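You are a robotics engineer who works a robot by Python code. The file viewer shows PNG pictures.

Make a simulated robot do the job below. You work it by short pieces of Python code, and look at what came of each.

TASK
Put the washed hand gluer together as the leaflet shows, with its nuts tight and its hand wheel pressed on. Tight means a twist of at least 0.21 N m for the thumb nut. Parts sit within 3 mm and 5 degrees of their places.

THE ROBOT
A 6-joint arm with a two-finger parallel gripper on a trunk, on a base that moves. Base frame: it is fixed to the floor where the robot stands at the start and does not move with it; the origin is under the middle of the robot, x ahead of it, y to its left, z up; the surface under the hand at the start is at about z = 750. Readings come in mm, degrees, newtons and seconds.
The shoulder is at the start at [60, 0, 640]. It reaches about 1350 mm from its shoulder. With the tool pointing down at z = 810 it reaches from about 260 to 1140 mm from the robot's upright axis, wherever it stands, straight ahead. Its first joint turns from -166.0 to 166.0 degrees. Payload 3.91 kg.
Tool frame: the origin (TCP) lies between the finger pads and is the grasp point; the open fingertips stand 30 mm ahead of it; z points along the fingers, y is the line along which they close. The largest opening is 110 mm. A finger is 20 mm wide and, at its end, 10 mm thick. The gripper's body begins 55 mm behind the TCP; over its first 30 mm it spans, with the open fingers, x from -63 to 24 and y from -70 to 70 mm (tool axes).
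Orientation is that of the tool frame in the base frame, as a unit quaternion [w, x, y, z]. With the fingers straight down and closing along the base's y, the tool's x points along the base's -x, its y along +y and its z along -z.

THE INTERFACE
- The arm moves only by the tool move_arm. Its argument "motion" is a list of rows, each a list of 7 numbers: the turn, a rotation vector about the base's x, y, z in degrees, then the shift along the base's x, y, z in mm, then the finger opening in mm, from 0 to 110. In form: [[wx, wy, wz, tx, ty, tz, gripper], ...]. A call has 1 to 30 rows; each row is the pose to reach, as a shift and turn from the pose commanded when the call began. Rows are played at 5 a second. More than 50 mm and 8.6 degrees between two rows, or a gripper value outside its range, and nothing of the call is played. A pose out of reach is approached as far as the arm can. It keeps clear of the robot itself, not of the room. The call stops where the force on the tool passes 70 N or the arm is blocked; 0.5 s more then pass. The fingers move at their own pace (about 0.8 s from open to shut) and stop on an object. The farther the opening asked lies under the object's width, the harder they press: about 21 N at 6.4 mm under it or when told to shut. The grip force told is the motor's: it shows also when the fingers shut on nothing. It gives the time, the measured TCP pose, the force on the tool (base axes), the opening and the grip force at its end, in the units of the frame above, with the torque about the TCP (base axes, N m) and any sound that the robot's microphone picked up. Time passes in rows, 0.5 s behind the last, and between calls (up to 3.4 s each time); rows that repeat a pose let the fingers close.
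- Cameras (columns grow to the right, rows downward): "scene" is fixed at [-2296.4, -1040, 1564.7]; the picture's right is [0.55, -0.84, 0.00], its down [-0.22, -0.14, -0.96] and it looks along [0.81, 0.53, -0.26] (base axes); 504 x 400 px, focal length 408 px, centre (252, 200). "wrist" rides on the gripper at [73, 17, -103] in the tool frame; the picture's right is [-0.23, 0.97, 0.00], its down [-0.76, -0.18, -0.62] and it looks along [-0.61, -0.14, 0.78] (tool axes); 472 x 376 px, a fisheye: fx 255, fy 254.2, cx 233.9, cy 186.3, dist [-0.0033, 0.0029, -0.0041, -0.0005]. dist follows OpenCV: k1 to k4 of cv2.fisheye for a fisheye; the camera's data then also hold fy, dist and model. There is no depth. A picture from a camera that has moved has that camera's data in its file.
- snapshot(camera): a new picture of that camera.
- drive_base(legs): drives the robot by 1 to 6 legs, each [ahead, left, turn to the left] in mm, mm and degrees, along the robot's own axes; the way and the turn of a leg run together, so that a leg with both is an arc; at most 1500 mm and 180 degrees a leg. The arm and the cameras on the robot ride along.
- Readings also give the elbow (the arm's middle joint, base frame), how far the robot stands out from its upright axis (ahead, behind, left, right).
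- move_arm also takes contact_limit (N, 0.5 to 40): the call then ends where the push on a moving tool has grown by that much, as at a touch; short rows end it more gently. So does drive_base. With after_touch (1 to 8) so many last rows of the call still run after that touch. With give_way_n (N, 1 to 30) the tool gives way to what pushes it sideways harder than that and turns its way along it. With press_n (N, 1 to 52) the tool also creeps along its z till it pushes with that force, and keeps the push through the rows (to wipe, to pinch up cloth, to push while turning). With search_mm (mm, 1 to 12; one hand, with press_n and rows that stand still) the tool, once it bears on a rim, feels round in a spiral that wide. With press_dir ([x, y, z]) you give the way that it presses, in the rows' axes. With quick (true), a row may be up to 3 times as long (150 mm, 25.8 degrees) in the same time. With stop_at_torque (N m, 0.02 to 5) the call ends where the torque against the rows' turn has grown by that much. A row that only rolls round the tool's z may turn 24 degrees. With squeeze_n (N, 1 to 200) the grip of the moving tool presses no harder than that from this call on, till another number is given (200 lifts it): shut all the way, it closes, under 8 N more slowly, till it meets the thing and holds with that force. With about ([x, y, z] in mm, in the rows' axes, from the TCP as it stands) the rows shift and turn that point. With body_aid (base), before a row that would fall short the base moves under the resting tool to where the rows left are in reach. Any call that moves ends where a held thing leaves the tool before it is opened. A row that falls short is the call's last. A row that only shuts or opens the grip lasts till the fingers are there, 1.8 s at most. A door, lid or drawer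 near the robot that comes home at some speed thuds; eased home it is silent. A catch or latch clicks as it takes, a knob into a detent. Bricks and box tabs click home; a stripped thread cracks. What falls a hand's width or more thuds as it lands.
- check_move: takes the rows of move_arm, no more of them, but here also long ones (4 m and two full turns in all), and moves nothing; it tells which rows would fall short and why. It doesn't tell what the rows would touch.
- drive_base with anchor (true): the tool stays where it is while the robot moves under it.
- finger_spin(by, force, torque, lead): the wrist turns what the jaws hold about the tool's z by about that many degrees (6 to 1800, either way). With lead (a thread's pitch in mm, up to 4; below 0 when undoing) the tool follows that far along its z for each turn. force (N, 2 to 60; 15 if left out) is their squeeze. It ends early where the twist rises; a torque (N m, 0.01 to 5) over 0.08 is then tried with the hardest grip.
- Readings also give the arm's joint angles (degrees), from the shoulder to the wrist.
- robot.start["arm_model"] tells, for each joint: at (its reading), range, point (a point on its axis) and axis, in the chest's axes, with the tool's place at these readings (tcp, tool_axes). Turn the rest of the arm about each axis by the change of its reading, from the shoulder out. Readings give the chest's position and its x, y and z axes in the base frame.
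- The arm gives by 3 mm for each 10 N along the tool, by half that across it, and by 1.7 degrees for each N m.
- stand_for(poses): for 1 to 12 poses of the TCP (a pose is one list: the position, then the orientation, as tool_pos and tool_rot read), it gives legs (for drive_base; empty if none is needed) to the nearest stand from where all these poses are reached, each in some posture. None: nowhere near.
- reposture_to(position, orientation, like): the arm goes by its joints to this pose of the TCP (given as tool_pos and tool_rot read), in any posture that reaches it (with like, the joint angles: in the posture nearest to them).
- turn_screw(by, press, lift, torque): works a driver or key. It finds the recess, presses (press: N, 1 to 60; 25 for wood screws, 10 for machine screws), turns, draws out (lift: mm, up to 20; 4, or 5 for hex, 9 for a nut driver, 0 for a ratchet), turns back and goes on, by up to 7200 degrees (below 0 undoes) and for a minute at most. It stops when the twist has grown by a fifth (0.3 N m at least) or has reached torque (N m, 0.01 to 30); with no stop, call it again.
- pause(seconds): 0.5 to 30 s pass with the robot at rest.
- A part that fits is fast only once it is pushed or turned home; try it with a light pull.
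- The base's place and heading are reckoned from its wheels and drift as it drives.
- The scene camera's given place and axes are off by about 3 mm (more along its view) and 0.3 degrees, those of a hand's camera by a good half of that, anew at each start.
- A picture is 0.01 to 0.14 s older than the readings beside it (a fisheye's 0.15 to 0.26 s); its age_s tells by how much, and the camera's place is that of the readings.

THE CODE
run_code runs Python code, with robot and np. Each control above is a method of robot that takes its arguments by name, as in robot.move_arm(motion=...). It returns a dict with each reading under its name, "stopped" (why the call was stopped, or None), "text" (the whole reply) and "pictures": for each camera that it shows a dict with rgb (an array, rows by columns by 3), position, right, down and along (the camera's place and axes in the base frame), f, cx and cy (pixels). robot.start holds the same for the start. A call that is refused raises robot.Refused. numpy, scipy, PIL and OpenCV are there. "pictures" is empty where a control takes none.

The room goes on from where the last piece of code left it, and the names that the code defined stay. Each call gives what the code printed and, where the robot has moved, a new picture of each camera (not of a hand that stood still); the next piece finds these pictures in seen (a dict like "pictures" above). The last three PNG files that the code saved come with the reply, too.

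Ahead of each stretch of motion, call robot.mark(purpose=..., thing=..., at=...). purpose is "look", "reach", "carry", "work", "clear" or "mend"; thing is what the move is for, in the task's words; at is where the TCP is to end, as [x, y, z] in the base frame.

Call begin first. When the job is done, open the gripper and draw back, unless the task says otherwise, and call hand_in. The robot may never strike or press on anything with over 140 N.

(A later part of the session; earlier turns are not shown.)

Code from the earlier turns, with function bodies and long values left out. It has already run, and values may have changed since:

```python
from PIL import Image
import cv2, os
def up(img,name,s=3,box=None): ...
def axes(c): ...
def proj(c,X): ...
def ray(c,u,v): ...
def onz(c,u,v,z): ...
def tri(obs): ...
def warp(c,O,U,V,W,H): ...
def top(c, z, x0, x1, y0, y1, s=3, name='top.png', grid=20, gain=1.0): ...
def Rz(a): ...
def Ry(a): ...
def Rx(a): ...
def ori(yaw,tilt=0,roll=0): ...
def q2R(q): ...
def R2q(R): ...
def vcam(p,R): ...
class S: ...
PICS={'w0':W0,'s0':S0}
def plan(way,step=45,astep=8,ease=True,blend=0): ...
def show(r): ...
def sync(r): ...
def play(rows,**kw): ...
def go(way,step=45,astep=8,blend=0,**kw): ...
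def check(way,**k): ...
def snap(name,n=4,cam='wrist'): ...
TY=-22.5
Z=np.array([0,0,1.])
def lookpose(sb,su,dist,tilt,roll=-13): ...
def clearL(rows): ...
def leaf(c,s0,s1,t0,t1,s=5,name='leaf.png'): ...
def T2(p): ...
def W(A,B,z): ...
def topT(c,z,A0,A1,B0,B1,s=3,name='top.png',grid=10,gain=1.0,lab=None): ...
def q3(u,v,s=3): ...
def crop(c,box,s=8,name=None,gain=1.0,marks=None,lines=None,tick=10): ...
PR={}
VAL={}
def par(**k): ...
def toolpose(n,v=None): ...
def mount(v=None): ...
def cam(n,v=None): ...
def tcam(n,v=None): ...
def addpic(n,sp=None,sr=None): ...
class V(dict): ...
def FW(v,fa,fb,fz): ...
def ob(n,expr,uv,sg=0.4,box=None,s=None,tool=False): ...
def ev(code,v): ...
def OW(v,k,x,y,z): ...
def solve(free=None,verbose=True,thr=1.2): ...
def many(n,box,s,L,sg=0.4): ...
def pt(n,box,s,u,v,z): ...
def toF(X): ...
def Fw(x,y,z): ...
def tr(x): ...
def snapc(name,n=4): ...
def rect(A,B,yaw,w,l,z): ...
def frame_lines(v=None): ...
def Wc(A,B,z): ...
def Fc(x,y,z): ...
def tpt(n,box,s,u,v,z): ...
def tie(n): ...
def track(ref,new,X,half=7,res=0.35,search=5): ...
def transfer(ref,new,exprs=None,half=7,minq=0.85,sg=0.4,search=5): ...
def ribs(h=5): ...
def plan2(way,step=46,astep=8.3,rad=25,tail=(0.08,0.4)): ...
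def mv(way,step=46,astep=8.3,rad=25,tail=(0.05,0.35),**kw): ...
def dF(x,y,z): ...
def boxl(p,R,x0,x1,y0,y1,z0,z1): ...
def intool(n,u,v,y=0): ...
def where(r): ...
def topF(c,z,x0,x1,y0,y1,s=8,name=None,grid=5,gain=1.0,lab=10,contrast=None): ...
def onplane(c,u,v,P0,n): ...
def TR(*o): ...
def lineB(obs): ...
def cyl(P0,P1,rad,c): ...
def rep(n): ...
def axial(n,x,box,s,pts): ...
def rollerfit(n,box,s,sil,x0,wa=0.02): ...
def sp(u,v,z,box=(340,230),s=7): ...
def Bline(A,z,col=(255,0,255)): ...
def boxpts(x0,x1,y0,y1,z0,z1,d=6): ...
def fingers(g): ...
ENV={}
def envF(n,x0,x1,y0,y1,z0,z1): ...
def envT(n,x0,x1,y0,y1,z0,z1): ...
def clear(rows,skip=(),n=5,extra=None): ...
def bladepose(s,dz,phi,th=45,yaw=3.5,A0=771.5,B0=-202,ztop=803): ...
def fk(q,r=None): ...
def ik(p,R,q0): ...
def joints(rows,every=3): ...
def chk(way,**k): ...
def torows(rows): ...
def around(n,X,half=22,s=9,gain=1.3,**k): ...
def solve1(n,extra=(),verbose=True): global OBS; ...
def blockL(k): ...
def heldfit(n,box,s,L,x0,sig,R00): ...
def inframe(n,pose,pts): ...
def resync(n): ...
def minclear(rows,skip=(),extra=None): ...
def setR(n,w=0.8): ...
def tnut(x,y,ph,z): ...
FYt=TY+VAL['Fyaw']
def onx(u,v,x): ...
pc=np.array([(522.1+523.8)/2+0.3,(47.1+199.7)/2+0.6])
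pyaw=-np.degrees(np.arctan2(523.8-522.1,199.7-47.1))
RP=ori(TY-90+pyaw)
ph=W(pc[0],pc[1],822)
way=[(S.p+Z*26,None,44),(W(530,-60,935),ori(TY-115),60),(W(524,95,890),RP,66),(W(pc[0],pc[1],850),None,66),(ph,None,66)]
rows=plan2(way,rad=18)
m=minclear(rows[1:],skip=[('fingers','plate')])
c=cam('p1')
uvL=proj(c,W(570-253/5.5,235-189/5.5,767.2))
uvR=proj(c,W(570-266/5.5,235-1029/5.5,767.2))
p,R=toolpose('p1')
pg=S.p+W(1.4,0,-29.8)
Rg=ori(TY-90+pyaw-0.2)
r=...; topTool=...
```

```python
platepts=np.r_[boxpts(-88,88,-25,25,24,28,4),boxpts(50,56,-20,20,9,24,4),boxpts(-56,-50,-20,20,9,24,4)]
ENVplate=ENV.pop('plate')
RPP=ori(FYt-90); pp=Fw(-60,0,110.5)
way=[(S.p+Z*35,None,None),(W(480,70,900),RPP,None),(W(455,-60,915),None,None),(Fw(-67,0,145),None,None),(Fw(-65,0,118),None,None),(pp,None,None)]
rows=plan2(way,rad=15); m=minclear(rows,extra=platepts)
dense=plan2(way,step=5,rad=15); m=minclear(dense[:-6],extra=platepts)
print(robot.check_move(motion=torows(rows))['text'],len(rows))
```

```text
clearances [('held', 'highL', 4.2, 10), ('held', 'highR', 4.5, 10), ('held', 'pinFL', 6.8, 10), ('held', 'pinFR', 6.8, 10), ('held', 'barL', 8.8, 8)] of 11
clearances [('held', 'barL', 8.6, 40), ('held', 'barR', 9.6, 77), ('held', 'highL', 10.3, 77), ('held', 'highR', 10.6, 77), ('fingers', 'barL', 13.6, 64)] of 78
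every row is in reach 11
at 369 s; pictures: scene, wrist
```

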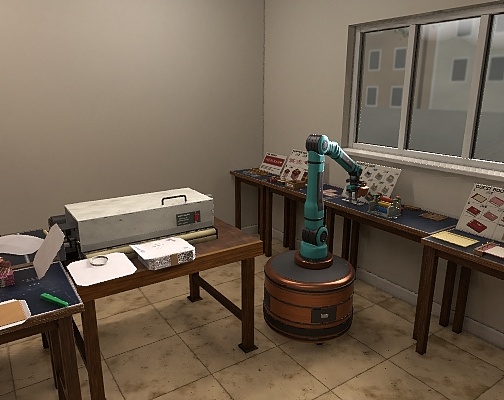

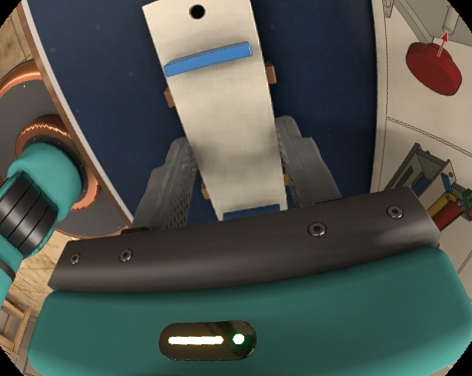

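```python
way=[(S.p+Z*35,None,None),(W(470,70,900),RPP,None),(W(451,-60,917),None,None),(Fw(-69,0,148),None,None),(Fw(-66,0,118),None,None),(pp,None,None)]
rows=plan2(way,rad=15); m=minclear(rows,extra=platepts)
if m>3:
    robot.mark(purpose='carry',thing='feed table',at=pp.tolist())
    r=play(rows); S.last=robot.pause(seconds=0.5); snapc('p3')
    topTool('p3',24,-90,95,-45,45,6,'p3t.png')
    crop(cam('p3'),(130,0,410,230),4.3,'p3.png',lines=frame_lines(),gain=1.2)
```

```text
clearances [('held', 'highL', 4.2, 10), ('held', 'highR', 4.5, 10), ('held', 'pinFL', 6.8, 10), ('held', 'pinFR', 6.8, 10), ('held', 'barL', 9.9, 8)] of 11
t 371.2 pos [ 359.9 -334.6  873.4] yaw -112.8 z [-0.003, -0.002, -1.0] F [0.4, -0.8, -2.4] T [0.04, 0.03, 0.02] gap 49.8 gf 20.9 stopped None
   | joints allow a turn about the tool's z of: [100.0, -230.0]
p3 cmd [ 461.3 -171.8  871.3] read [ 460.3 -173.1  873.7] drot [-0.02, 0.13, -0.15]
at 372 s; pictures: scene, wrist, p3t.png, p3.png
```

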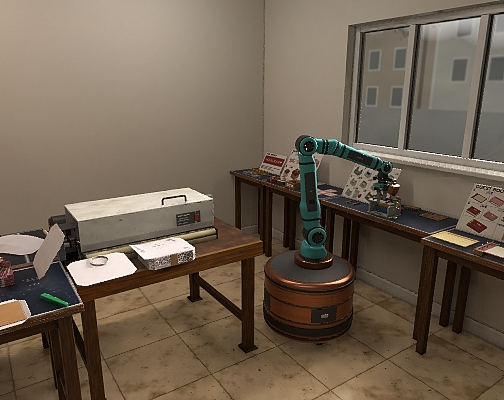

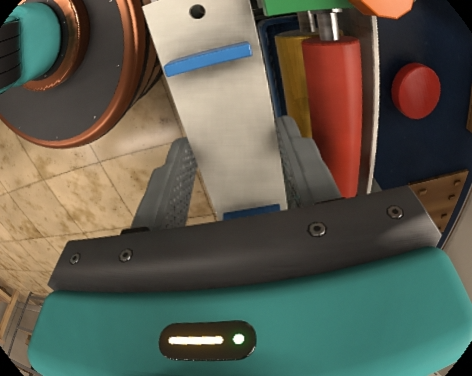

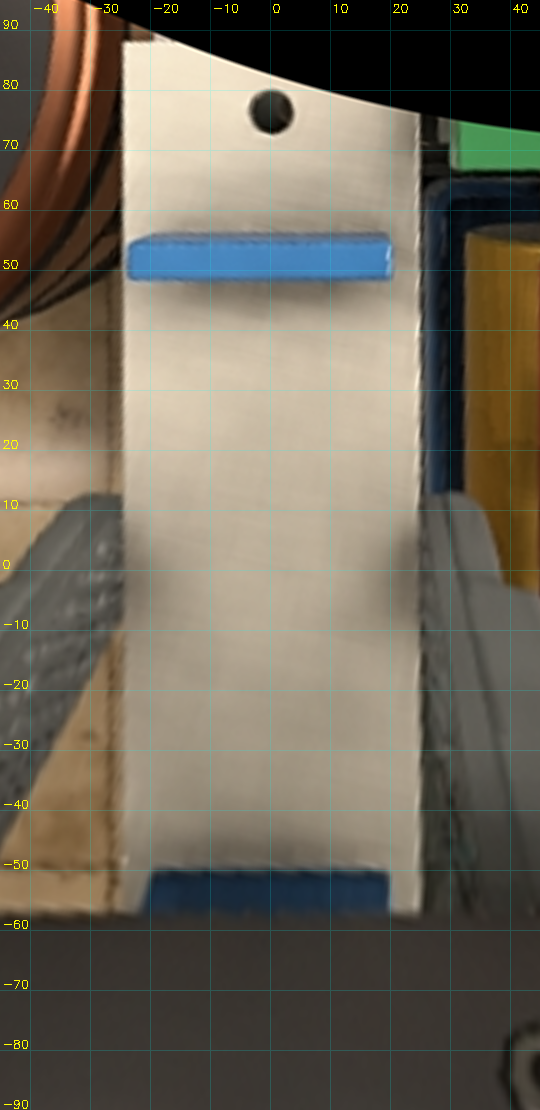

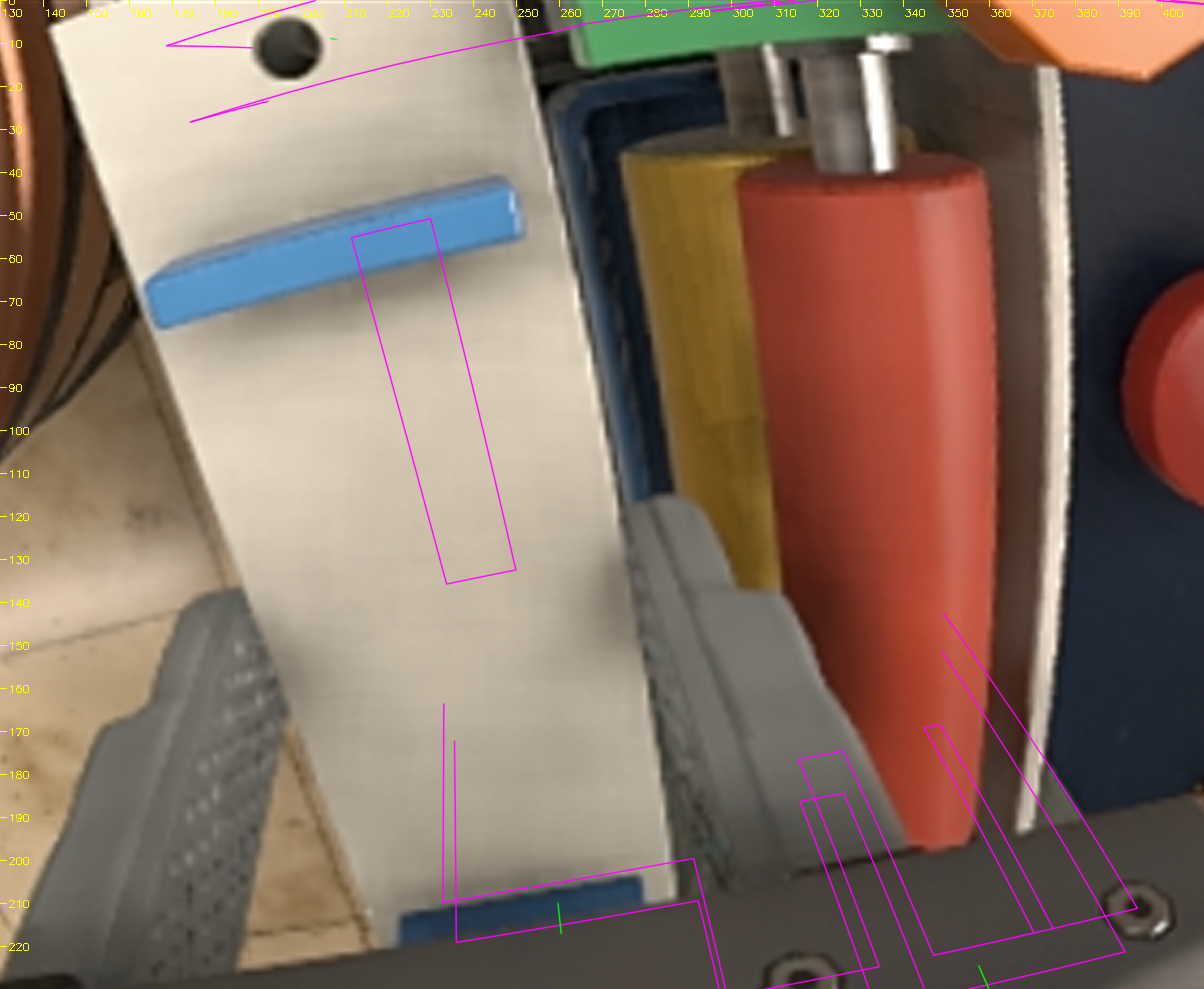

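```python
crop(cam('p3'),(180,0,290,30),11,'p3b.png',gain=1.6)
n='n6'
for k in 'xyz': PR[n+'_'+k]=(0,2.0)
many(n,(20,0),4.3,[('F(p1,bp,h1+hp)',760,93),('F(p2,bp,h2+hp)',840,402),('F(p3,bp,h2+hs)',915,631),('F(p1,-bp,h1+hp)',87,475),('F(p2,-bp,h2+hp)',103,731),('F(la0,lb,0)',631,98),('F(la1,lb,0)',658,157),('F(la0,-lb,0)',345,249),('F(la1,-lb,0)',373,302),('F(luga0,lugb,lugz)',991,92),('F(luga1,lugb,lugz)',1028,187)])
solve1(n)
a_=topF(cam('n6'),109.6,-45,35,50,100,s=10,gain=1.2); b_=topF(cam('p3'),109.6,-45,35,50,100,s=10,gain=1.2); c_=topF(cam('n4'),109.6,-45,35,50,100,s=10,gain=1.2)
Image.fromarray(np.hstack([a_,b_])).save('cmp.png')
a_=topF(cam('n15'),90,-40,50,-80,80,s=5,gain=1.2); b_=topF(cam('p3'),90,-40,50,-80,80,s=5,gain=1.2)
Image.fromarray(np.vstack([a_,b_])).save('cmp2.png')
```

```text
[(-0.4, 0.4), (0.3, -0.2), (0.0, -0.1), (-0.1, 0.2), (0.4, 0.1), (0.3, -0.7), (0.2, -0.2), (-0.2, -0.2), (-0.3, -0.0), (0.1, -0.2), (-0.4, 1.0)]
n6 tcp in frame [ 15.  76. 143.] yaw -6.08 z*100 [  -0.3   -0.8 -100. ] true-cmd [ 1.1  0.7 -0.5]
at 372 s; pictures: p3b.png, cmp.png, cmp2.png
```

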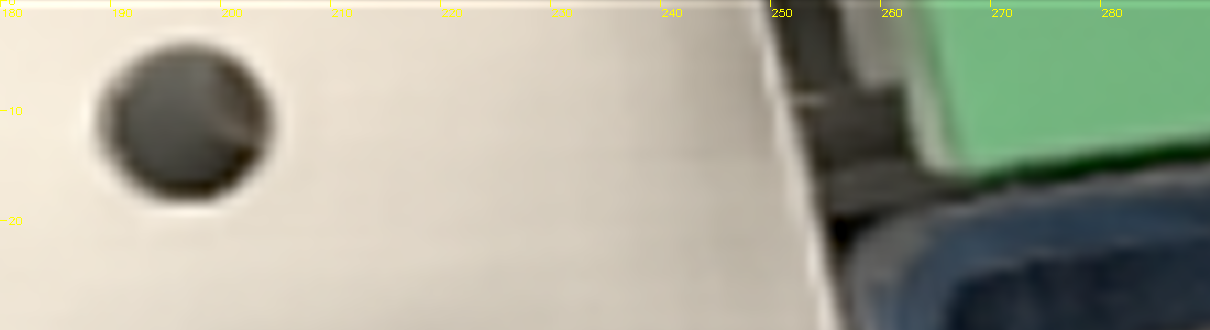

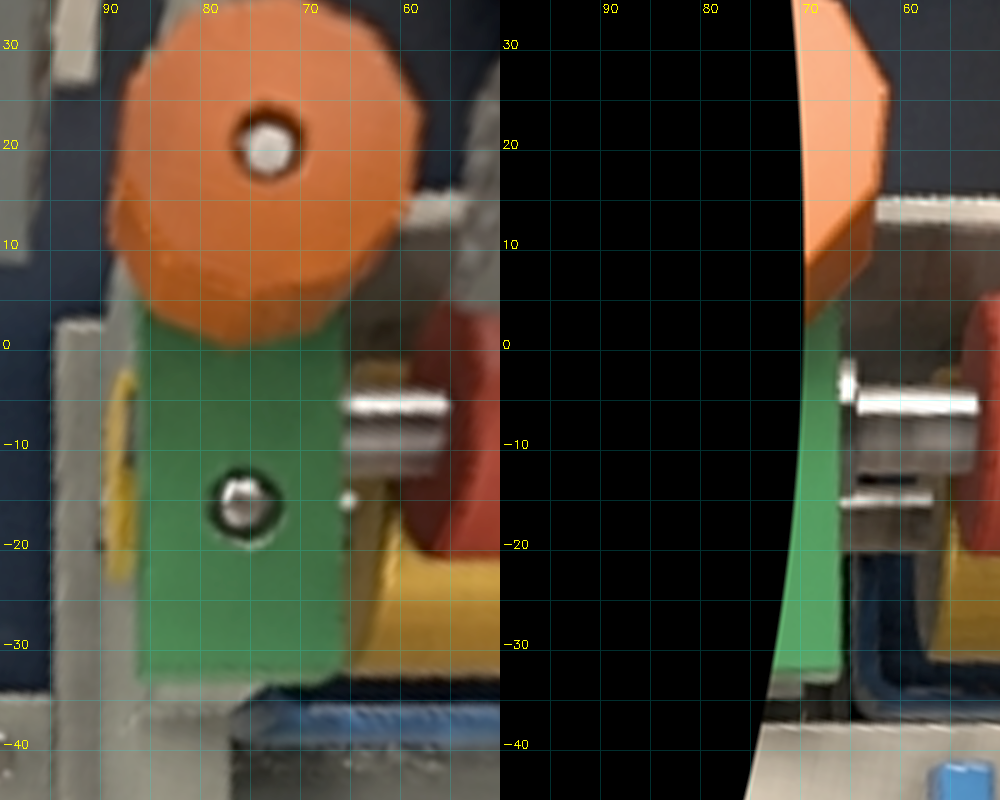

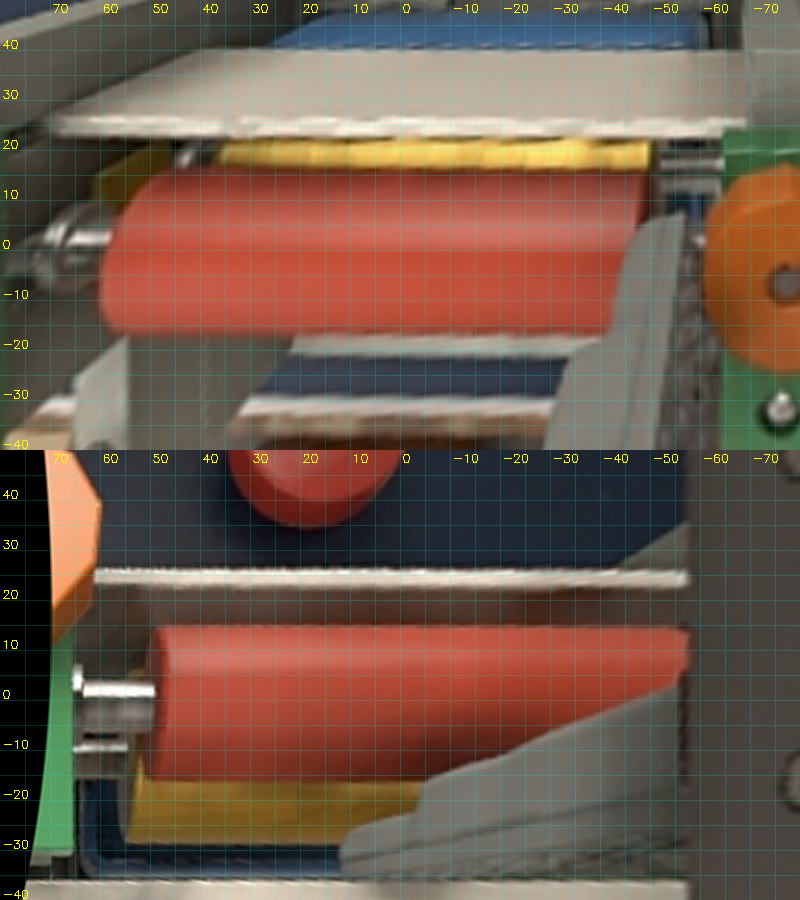

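```python
c=cam('p3')
for e in ('F(ca1,bi,h1)','F(ca1,bi,h2)','F(p1,bp,h1+hp)','F(p1,bp,h1)','F(-32.2,65.7,109.6)'):
    print(e,proj(c,ev(compile(e,'e','eval'),VAL)).round(1))
p,R=toolpose('p3'); print(toF(T2(p)))
crop(cam('n6'),(180,50,240,80),16,'n6c.png',gain=1.4,marks=[Fw(-32.2,65.7,109.6),Fw(-32.2,86,109.6)])
crop(cam('p3'),(340,0,400,30),16,'p3c.png',gain=1.0)
im=topF(cam('n6'),121.8,-5,32,57,95,s=16,gain=1.2); im2=topF(cam('p3'),121.8,-5,32,57,95,s=16,gain=1.2)
Image.fromarray(np.hstack([im,im2])).save('cmp.png')
```

```text
F(ca1,bi,h1) [258.4   7.4]
F(ca1,bi,h2) [265.7   5.5]
F(p1,bp,h1+hp) [206.7   8.8]
F(p1,bp,h1) [208.2   9.1]
F(-32.2,65.7,109.6) [266.8  16.4]
[-61.   -1.3 112.9]
at 372 s; pictures: n6c.png, p3c.png, cmp.png
```

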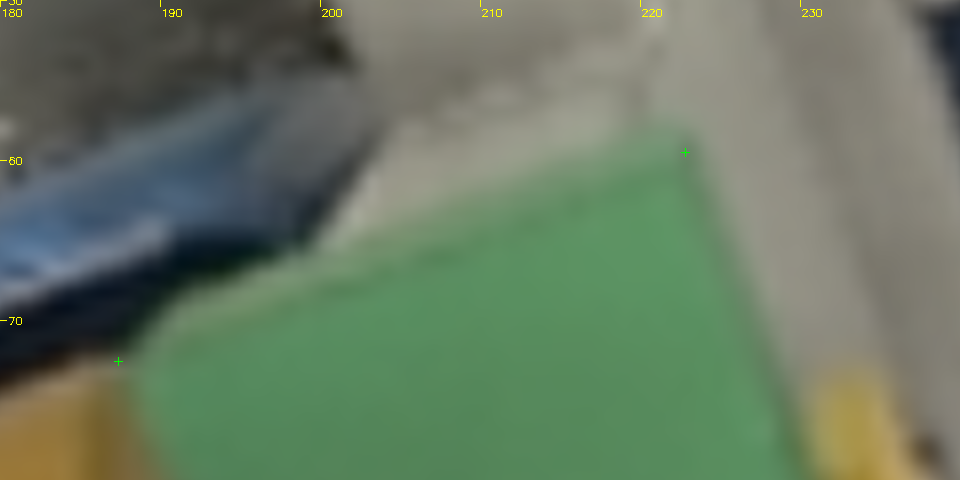

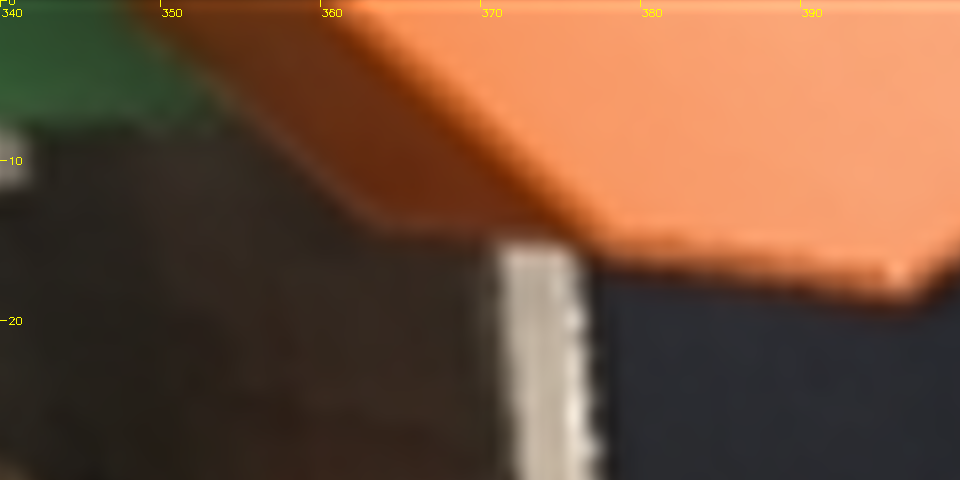

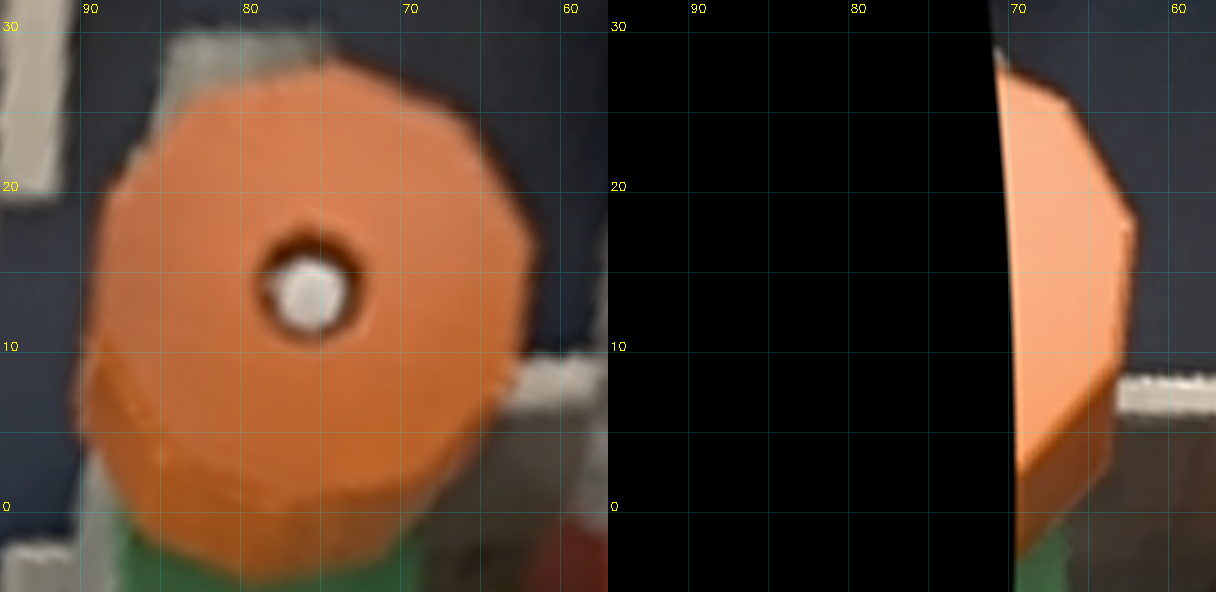

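```python
n='p3'
for k in 'xyz': PR[n+'_'+k]=(0,1.5)
c=cam('p3')
uv=lambda a_,b_,z: tuple(proj(c,Fw(a_,b_,z)))
ob(n,'F(ca1,bi,h1)',(258.4,7.7),0.6)
ob(n,'F(-31.9,65.9,109.6)',(267.3,15.8),0.6)
ob(n,'F(16.8,61.4,121.8)',uv(18.1,61.9,121.8),0.6)
ob(n,'F(8.2,62.8,121.8)',uv(9.2,63.1,121.8),0.6)
ob(n,'F(24.6,66.2,121.8)',uv(25.8,66.3,121.8),0.6)
solve1(n)
p,R=toolpose(n)
for x in (76.3,76.3-151.5): print(toF(T2(p+R@[x,0.2,28])))
# blade edge
im=topF(cam('p3'),90,10,40,-70,70,s=8,gain=1.0,grid=0); g=im.mean(2)
for b_ in (55,30,0,-30,-50):
    col=g[:,int((70-b_)*8)-8:int((70-b_)*8)+8].mean(1); w=np.clip(col-col.max()*0.7,0,None); print(b_,round(40-(w*np.arange(len(w))).sum()/w.sum()/8,2),end='; ')
print()
for nn in ('n9','n11'):
    im=topF(cam(nn),90,10,40,-70,70,s=8,gain=1.0,grid=0); g=im.mean(2)
    for b_ in (55,30,0,-30,-50):
        col=g[:,int((70-b_)*8)-8:int((70-b_)*8)+8].mean(1); w=np.clip(col-col.max()*0.85,0,None); print(b_,round(40-(w*np.arange(len(w))).sum()/w.sum()/8,2),end='; ')
    print()
```

```text
[(-0.0, -0.6), (0.2, -0.4), (-0.3, 0.9), (-0.1, 0.4), (0.1, -0.3)]
p3 tcp in frame [-60.9  -1.4 111. ] yaw -90.23 z*100 [  -0.2   -0.  -100. ] true-cmd [-0.9 -1.4  0.5]
[-60.5  74.9  83. ]
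[-61.1 -76.6  83. ]
55 24.25; 30 23.8; 0 23.52; -30 23.51; -50 23.41; 
55 24.83; 30 24.45; 0 24.11; -30 24.29; -50 24.45; 
55 26.81; 30 25.8; 0 25.88; -30 25.54; -50 25.81;
at 372 s; pictures: none, as the robot has not moved
```

```python
p0=S.p+dF(3.4,0.8,0); R1=Rz(0.1)@S.R
robot.mark(purpose='carry',thing='feed table',at=(p0-Z*15.6).tolist())
rows=[(p0-Z*d,R1,S.g) for d in (1.5,4,6,8,10,12,14,16,18)]
r=play(rows,contact_limit=4); where(r); print('cmd start z',p0[2])
S.last=robot.pause(seconds=0.5); print(S.last['mean force'],S.last['ft_torque']); snapc('p4')
crop(cam('p4'),(130,0,410,230),4.3,'p4.png',lines=frame_lines(),gain=1.2)
crop(cam('p4'),(180,0,290,30),11,'p4b.png',gain=1.6)
```

```text
t 374.3 pos [ 362.8 -334.9  857.9] yaw -112.8 z [-0.003, -0.002, -1.0] F [-0.7, 1.0, 0.8] T [0.11, -0.02, 0.04] gap 49.8 gf 20.8 stopped stopped in row 9: the force on the tool changed by as much as was asked; the commanded pose now lies on the row's line, as far along as the tool got
   | joints allow a turn about the tool's z of: [100.0, -230.0]
   | stopped in row 9: the force on the tool changed by as much as was asked; the commanded pose now lies on the row's line, as far along as the tool got
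F(table) [-1.   0.7  0.8] T [109.3  23.6  40. ] contact A,B if vertical None tcp [-58.    1.3  97.1]
cmd start z 871.3161024865929
[-0.48, 0.08, 0.65] [0.1, -0.06, -0.07]
p4 cmd [ 463.3 -170.6  857.9] read [ 463.4 -170.5  857.3] drot [0.14, -0.19, 0.07]
at 375 s; pictures: scene, wrist, p4.png, p4b.png
```

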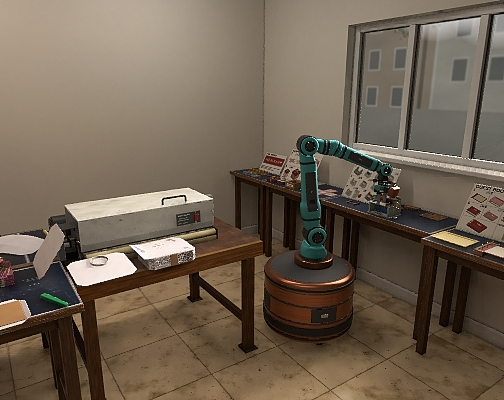

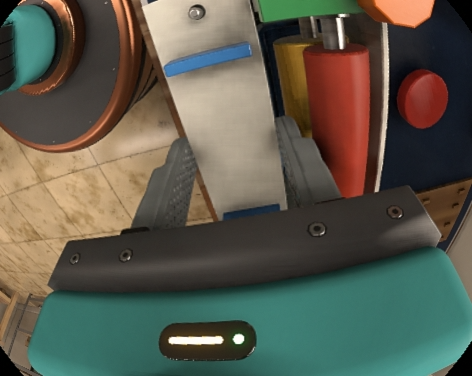

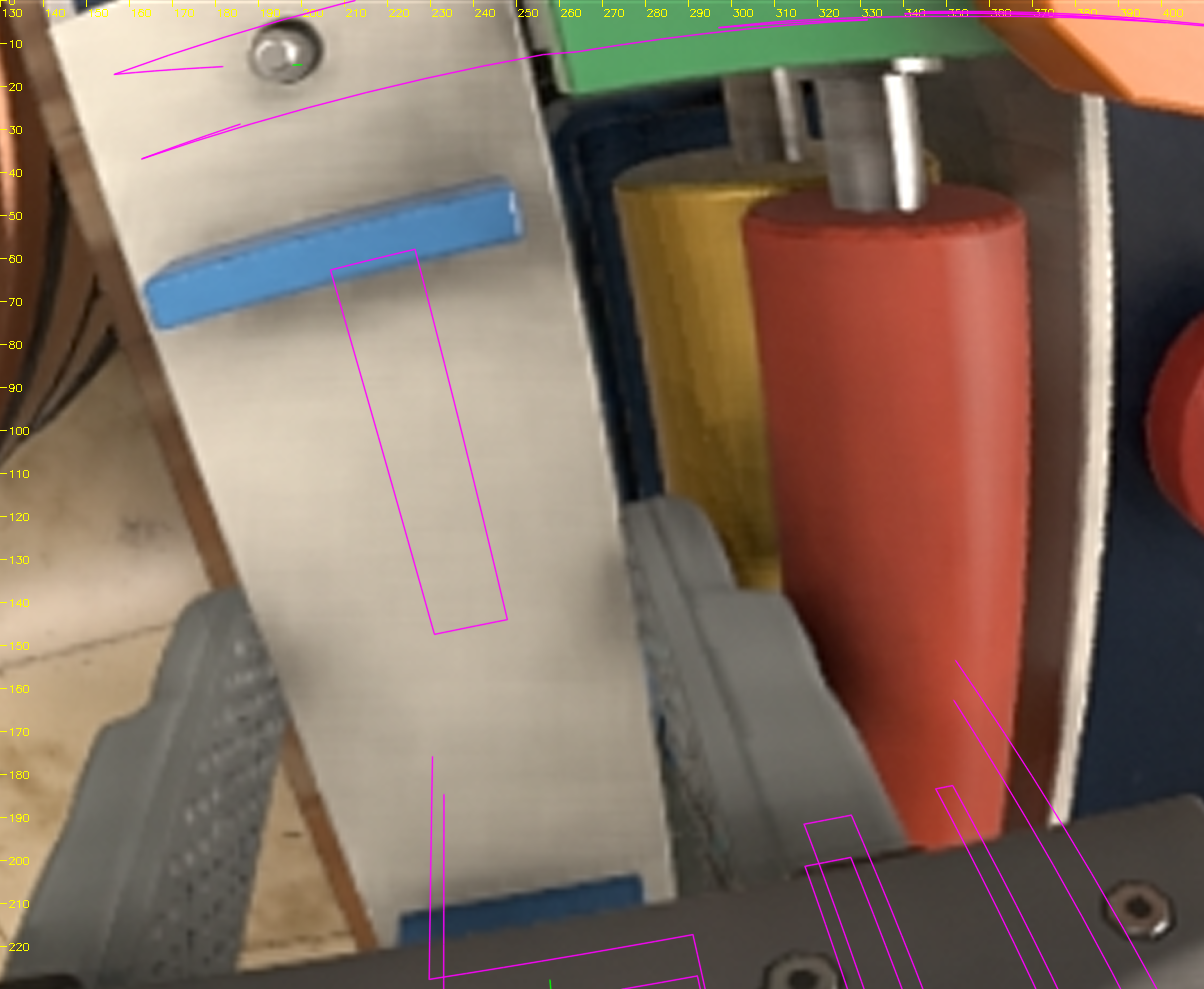

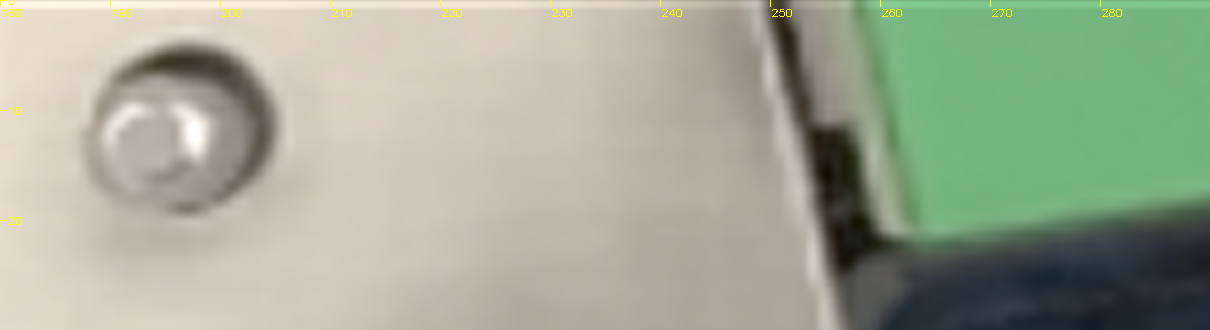

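```python
ims=[]
cands=[]
for n in PICS:
    if n.startswith('s') or 'rgb' not in PICS[n]: continue
    try: c=cam(n)
    except Exception as e: continue
    X=W(665,-180,770); uv=proj(c,X); d=X-c['position']; dist=np.linalg.norm(d)
    if 15<uv[0]<457 and 15<uv[1]<215 and d@c['along']>0:
        px=c['rgb'][int(uv[1]),int(uv[0])]
        if px[0]>1.6*px[1]: cands.append((n,round(dist),round(np.degrees(np.arcsin(-d[2]/dist))),uv.round().tolist(),n+'_x' in VAL))
print(cands)
```

```text
[('w0', 397, 78, [225.0, 66.0], True), ('t5', 258, 48, [84.0, 143.0], True), ('t6', 254, 47, [82.0, 146.0], True), ('t9', 244, 38, [62.0, 116.0], True), ('t14', 302, 51, [101.0, 97.0], True), ('y3', 264, 51, [378.0, 49.0], True), ('y4', 238, 45, [398.0, 69.0], True), ('y5', 234, 43, [404.0, 72.0], True), ('y6', 231, 43, [403.0, 73.0], True), ('y7', 219, 39, [415.0, 86.0], True), ('y8', 298, 55, [361.0, 60.0], True), ('b1', 188, 28, [389.0, 81.0], True), ('b3', 252, 46, [67.0, 21.0], True), ('b4', 241, 44, [63.0, 31.0], True), ('b5', 206, 32, [52.0, 88.0], True), ('k7', 338, 41, [303.0, 149.0], True), ('k8', 327, 39, [305.0, 158.0], True), ('r1', 225, 42, [452.0, 27.0], True), ('r3', 296, 44, [295.0, 43.0], True), ('r4', 290, 43, [301.0, 46.0], True), ('r5', 282, 41, [310.0, 48.0], True), ('g3', 335, 49, [310.0, 181.0], True), ('g4', 319, 46, [313.0, 193.0], True), ('n3', 339, 48, [231.0, 200.0], True), ('n4', 331, 47, [230.0, 206.0], True), ('n6', 326, 47, [206.0, 206.0], True), ('n7', 171, 62, [357.0, 67.0], True), ('n8', 144, 55, [382.0, 85.0], True), ('n9', 321, 52, [327.0, 159.0], True), ('n10', 316, 51, [330.0, 165.0], True), ('p3', 288, 45, [437.0, 81.0], True), ('p4', 277, 43, [443.0, 89.0], True)]
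at 375 s; pictures: none, as the robot has not moved
```

```python
def circ(C,ax,r,n=33):
    ax=np.asarray(ax,float); u=np.cross(ax,[0.3,0.5,0.81]); u/=np.linalg.norm(u); v=np.cross(ax,u)
    return [C+r*(u*np.cos(t)+v*np.sin(t)) for t in np.linspace(0,2*np.pi,n)]
def wheelL(A,B,zt,r=27,t=10,rh=11,zb=751):
    return [circ(W(A,B,zt),Z,r),circ(W(A,B,zt-t),Z,r),(circ(W(A,B,zb),Z,rh),(0,255,0))]
def sheet(names,L,X,half=45,px=400,name='sh.png',cols=4,gain=1.4):
    ims=[]
    for n in names:
        c=cam(n); uv=proj(c,X); d=np.linalg.norm(X-c['position']); hp=half*255/d
        o=crop(c,(uv[0]-hp,uv[1]-hp,uv[0]+hp+0.01,uv[1]+hp+0.01),px/(2*hp),None,gain=gain,lines=L,tick=0)[:px,:px]
        o=np.ascontiguousarray(o); cv2.putText(o,n,(5,20),0,0.7,(255,255,0),2); ims.append(o)
    while len(ims)%cols: ims.append(np.zeros_like(ims[0]))
    Image.fromarray(np.vstack([np.hstack(ims[i:i+cols]) for i in range(0,len(ims),cols)])).save(name)
names=['b1','b5','y7','t9','n7','n8','n9','p3','w0','r3','y3','t6']
sheet(names,None,W(648,-190,770),name='sh0.png')
sheet(names,wheelL(648,-190,778),W(648,-190,770),name='sh1.png')
```

```text
at 375 s; pictures: sh0.png, sh1.png
```

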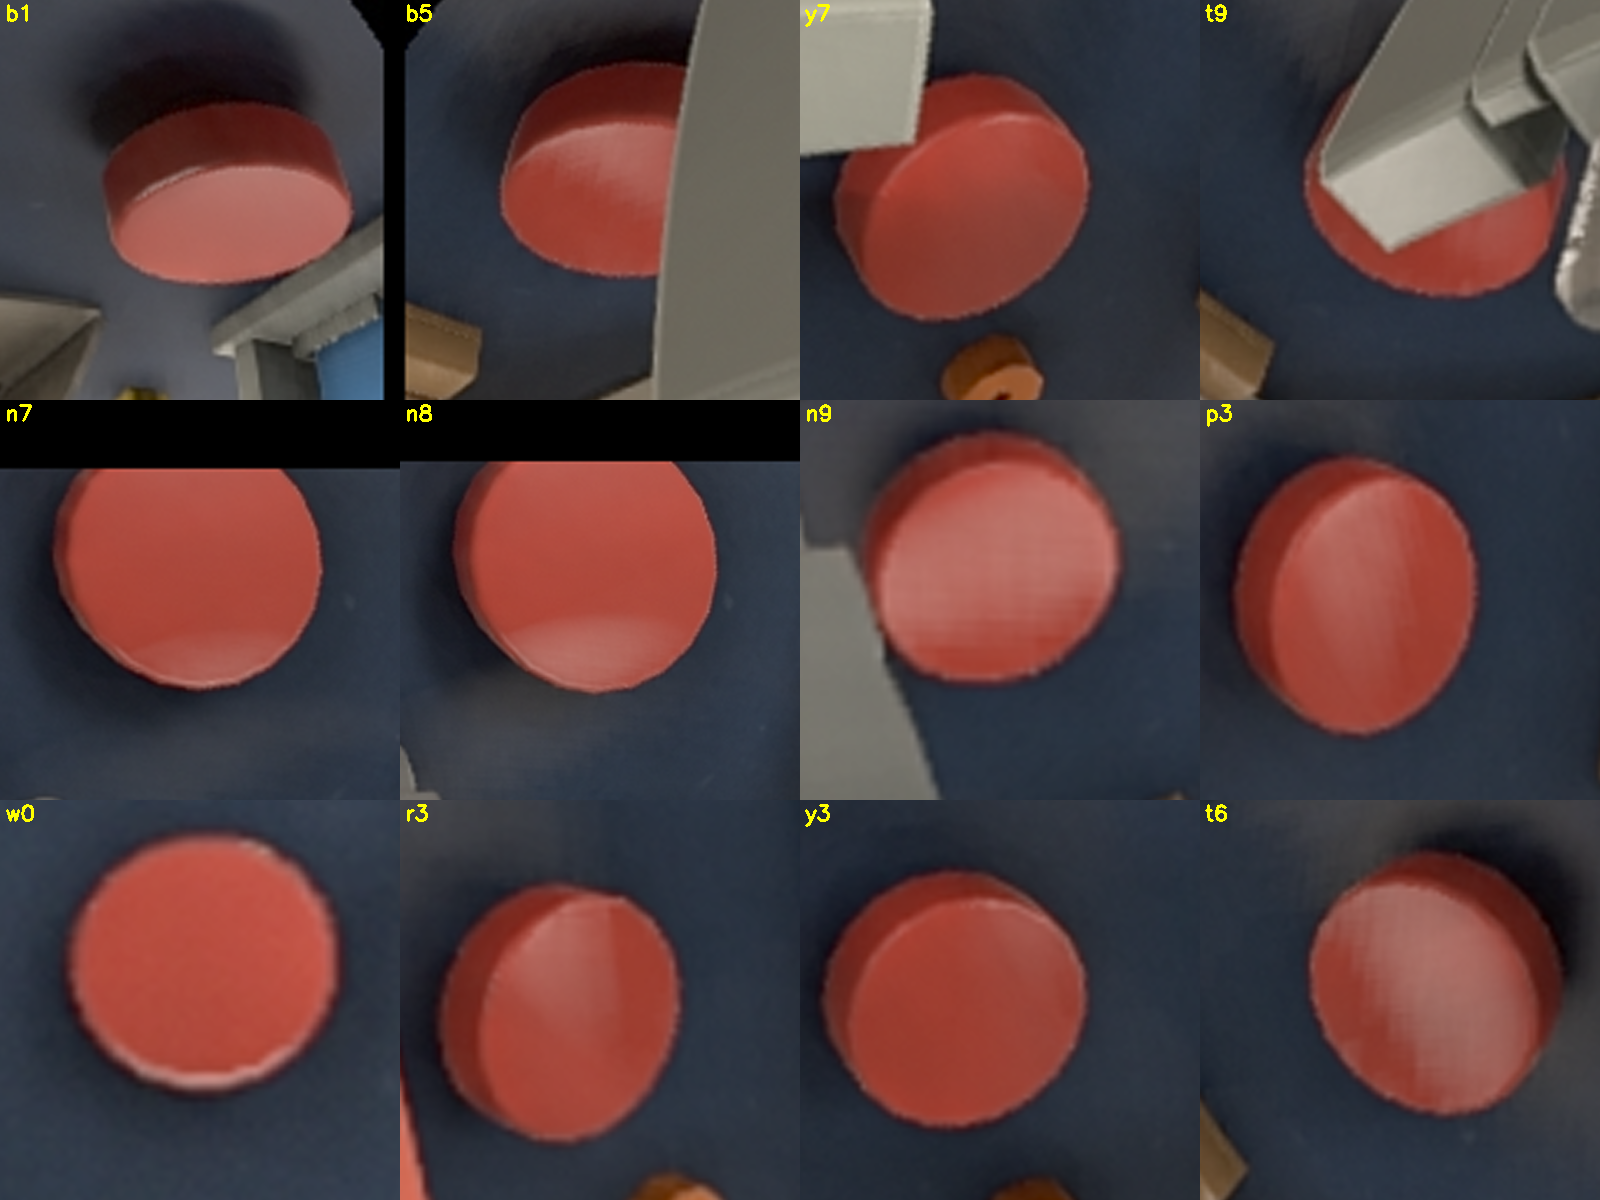

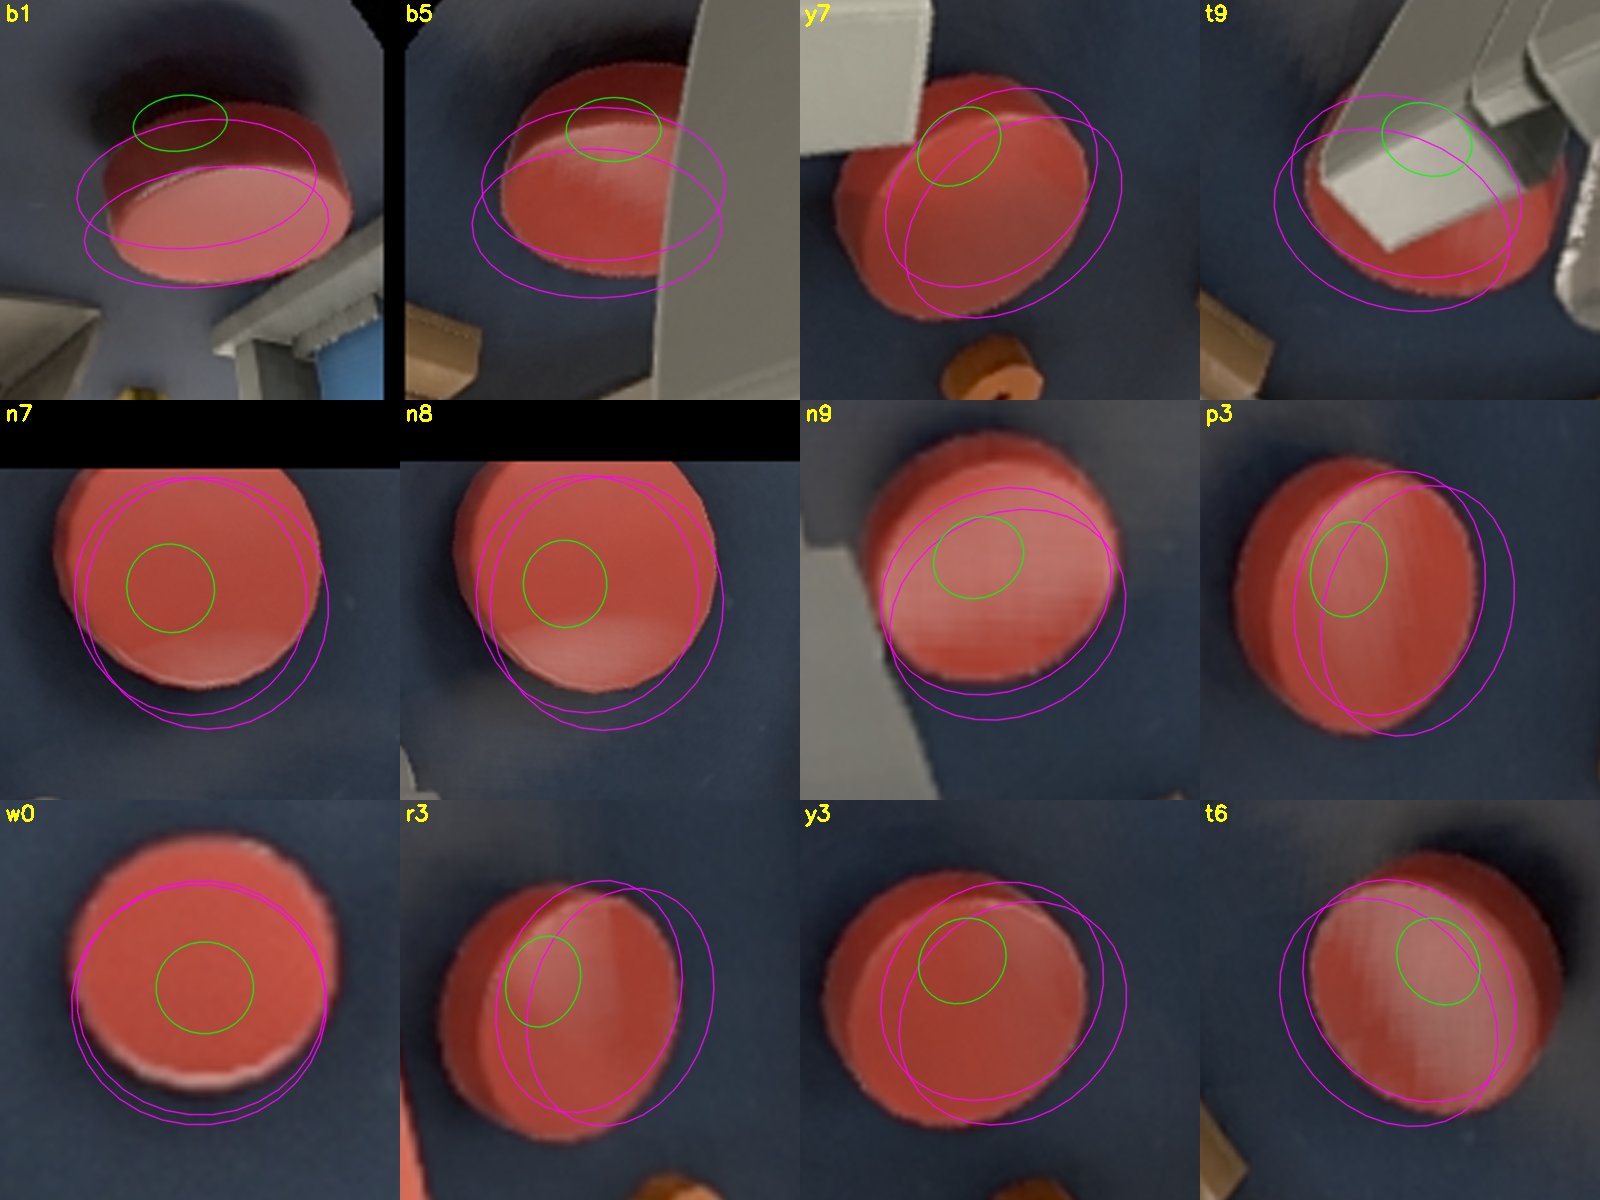

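```python
from scipy.optimize import least_squares
from scipy.spatial import ConvexHull
def redcontour(c,uv,hp,up=4):
    u0,v0=int(max(0,uv[0]-hp)),int(max(0,uv[1]-hp)); u1,v1=int(min(471,uv[0]+hp)),int(min(375,uv[1]+hp))
    im=cv2.resize(np.asarray(c['rgb'],np.float32)[v0:v1,u0:u1],None,fx=up,fy=up,interpolation=cv2.INTER_CUBIC)
    s=(im[...,0]-im[...,2])/(im.sum(2)+20)
    m=(s>0.06).astype(np.uint8); m&=((im[...,0]-im[...,1])>0.15*im[...,0]).astype(np.uint8)
    nl,lab=cv2.connectedComponents(m); k=lab[int((uv[1]-v0)*up),int((uv[0]-u0)*up)]
    cs,_=cv2.findContours((lab==k).astype(np.uint8),cv2.RETR_EXTERNAL,cv2.CHAIN_APPROX_NONE); P_=max(cs,key=len)[:,0].astype(float)
    ok=(P_[:,0]>2)&(P_[:,1]>2)&(P_[:,0]<im.shape[1]-3)&(P_[:,1]<im.shape[0]-3)
    return ((P_[ok]+0.5)/up-0.5+[u0,v0])[::8]
def hulldist(U,P_):
    H=ConvexHull(U); return (P_@H.equations[:,:2].T+H.equations[:,2]).max(1)
nm=['b1','n7','n8','n9','p3','w0','r3','y3','t6','n10','p4','t14','y8','r4','k7']
DAT=[]
for n in nm:
    c=cam(n); X=W(638,-189,772); uv=proj(c,X); d=np.linalg.norm(X-c['position']); DAT.append((c,redcontour(c,uv,48*255/d),d))
def resw(x):
    A_,B_,zt,t,r_=x; Pp=np.array(circ(W(A_,B_,zt),Z,r_,48)+circ(W(A_,B_,zt-t),Z,r_,48))
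    return np.concatenate([hulldist(proj(c,Pp),P_)*d/255 for c,P_,d in DAT])
s_=least_squares(resw,[638,-189,778,12,28],loss='soft_l1',f_scale=0.5); print(s_.x.round(1),np.median(np.abs(s_.fun)))
WH=s_.x
sheet(names,wheelL(*WH[:3],r=WH[4],t=WH[3]),W(WH[0],WH[1],770),name='sh1.png')
```

```text
[ 639.3 -189.4  775.5   15.    28.7] 0.5657748325706167
at 375 s; pictures: sh1.png
```

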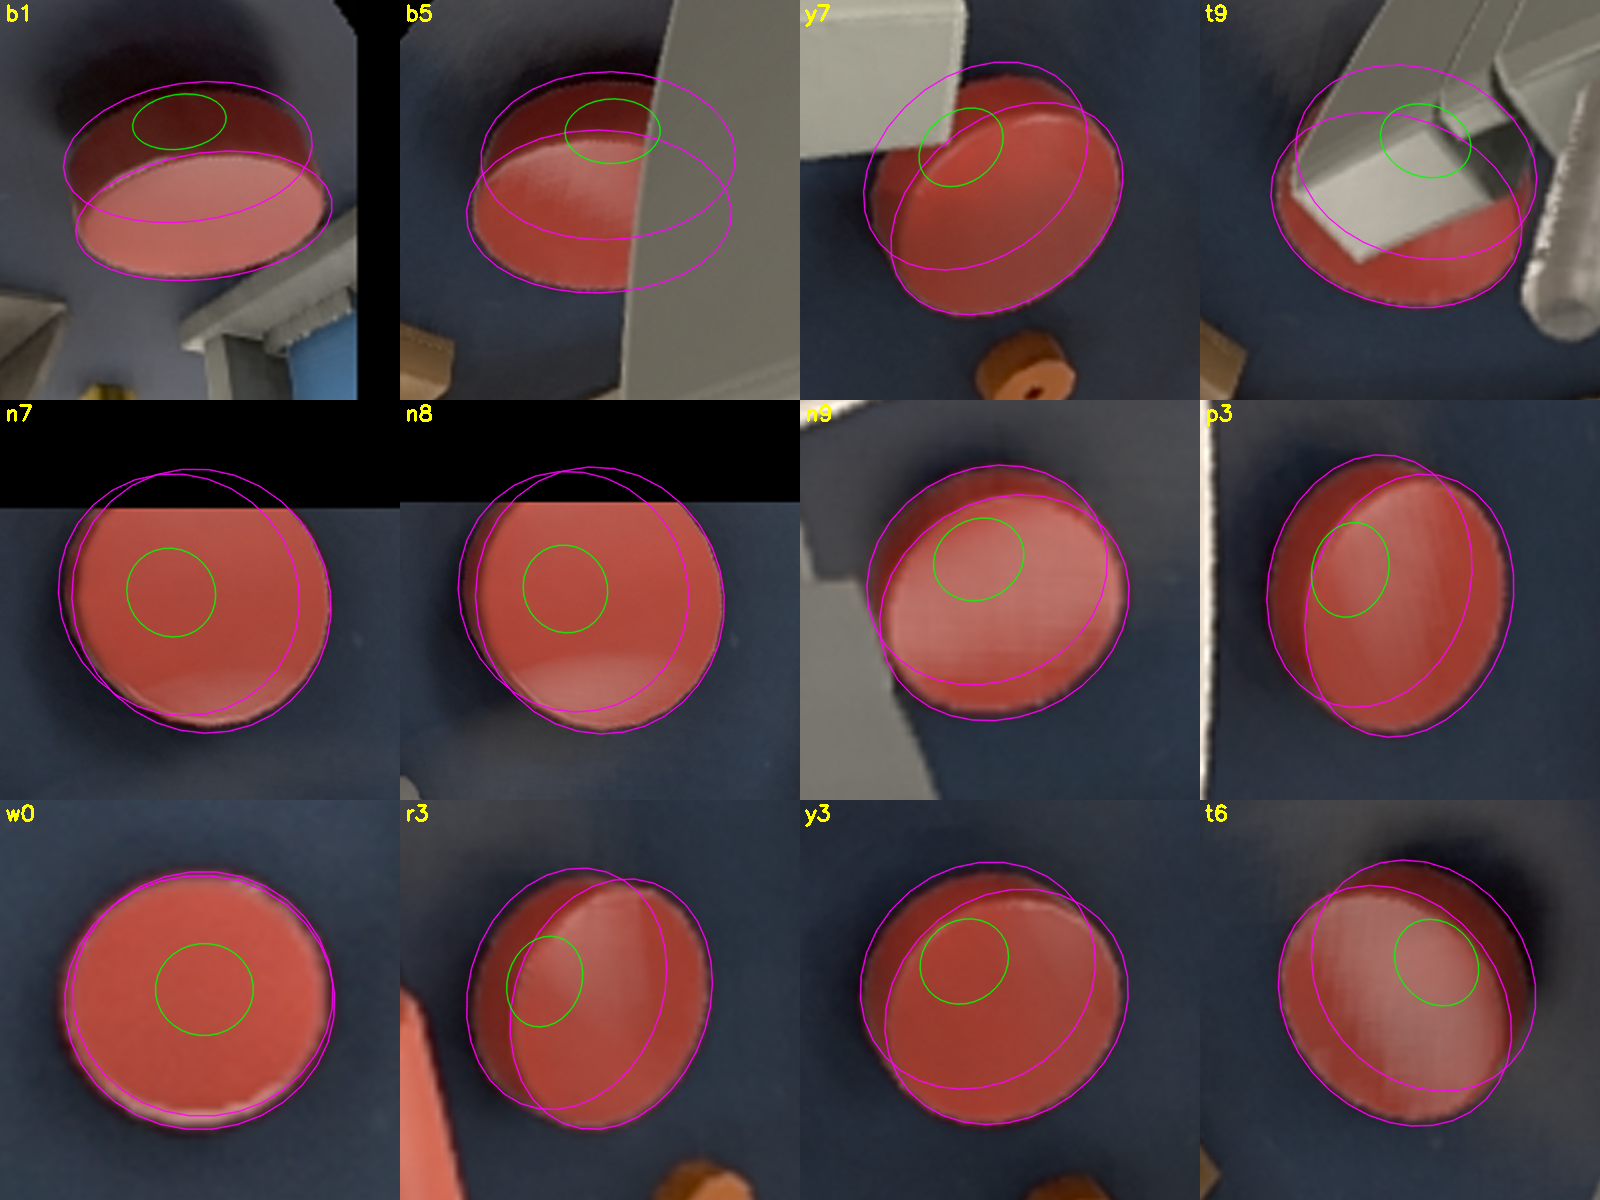

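```python
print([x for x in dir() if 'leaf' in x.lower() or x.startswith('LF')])
o1=crop(cam('p2'),(385,0,472,110),6,None,gain=1.0); o2=crop(cam('p1'),(370,0,457,110),6,None,gain=1.0); o3=crop(cam('n6'),(385,90,472,200),6,None,gain=1.0)
Image.fromarray(np.hstack([o1,o2,o3])).save('lw.png')
X=Fw(-0.85,-98,49.5); vis=[]
for n in PICS:
    if n[0] in 'sltwf' or n in('y1','y2','y3','y4'): continue
    c=cam(n); uv=proj(c,X); d=X-c['position']
    if 10<uv[0]<462 and 10<uv[1]<215 and d@c['along']>0: vis.append((n,round(np.linalg.norm(d)),toF(T2(c['position'])).round().tolist()))
print(vis)
```

```text
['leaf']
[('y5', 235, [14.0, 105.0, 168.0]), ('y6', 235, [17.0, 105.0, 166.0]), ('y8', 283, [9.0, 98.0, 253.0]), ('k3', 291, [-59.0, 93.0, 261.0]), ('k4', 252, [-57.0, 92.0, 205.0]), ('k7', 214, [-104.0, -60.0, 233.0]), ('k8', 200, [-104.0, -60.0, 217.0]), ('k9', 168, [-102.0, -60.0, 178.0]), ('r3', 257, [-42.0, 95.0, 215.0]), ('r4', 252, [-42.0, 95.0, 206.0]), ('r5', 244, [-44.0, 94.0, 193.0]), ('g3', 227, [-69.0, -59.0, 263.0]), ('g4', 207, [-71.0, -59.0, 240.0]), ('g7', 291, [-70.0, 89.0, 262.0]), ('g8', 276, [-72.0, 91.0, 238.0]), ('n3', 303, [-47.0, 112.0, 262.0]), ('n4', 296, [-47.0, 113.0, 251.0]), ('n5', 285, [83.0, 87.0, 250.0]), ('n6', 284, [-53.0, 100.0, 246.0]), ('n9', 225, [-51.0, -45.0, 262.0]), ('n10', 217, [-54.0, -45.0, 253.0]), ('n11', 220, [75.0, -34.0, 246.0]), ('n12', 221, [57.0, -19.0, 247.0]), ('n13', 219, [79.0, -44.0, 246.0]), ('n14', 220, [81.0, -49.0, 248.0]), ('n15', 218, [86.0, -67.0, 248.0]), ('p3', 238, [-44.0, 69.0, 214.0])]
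at 375 s; pictures: lw.png
```

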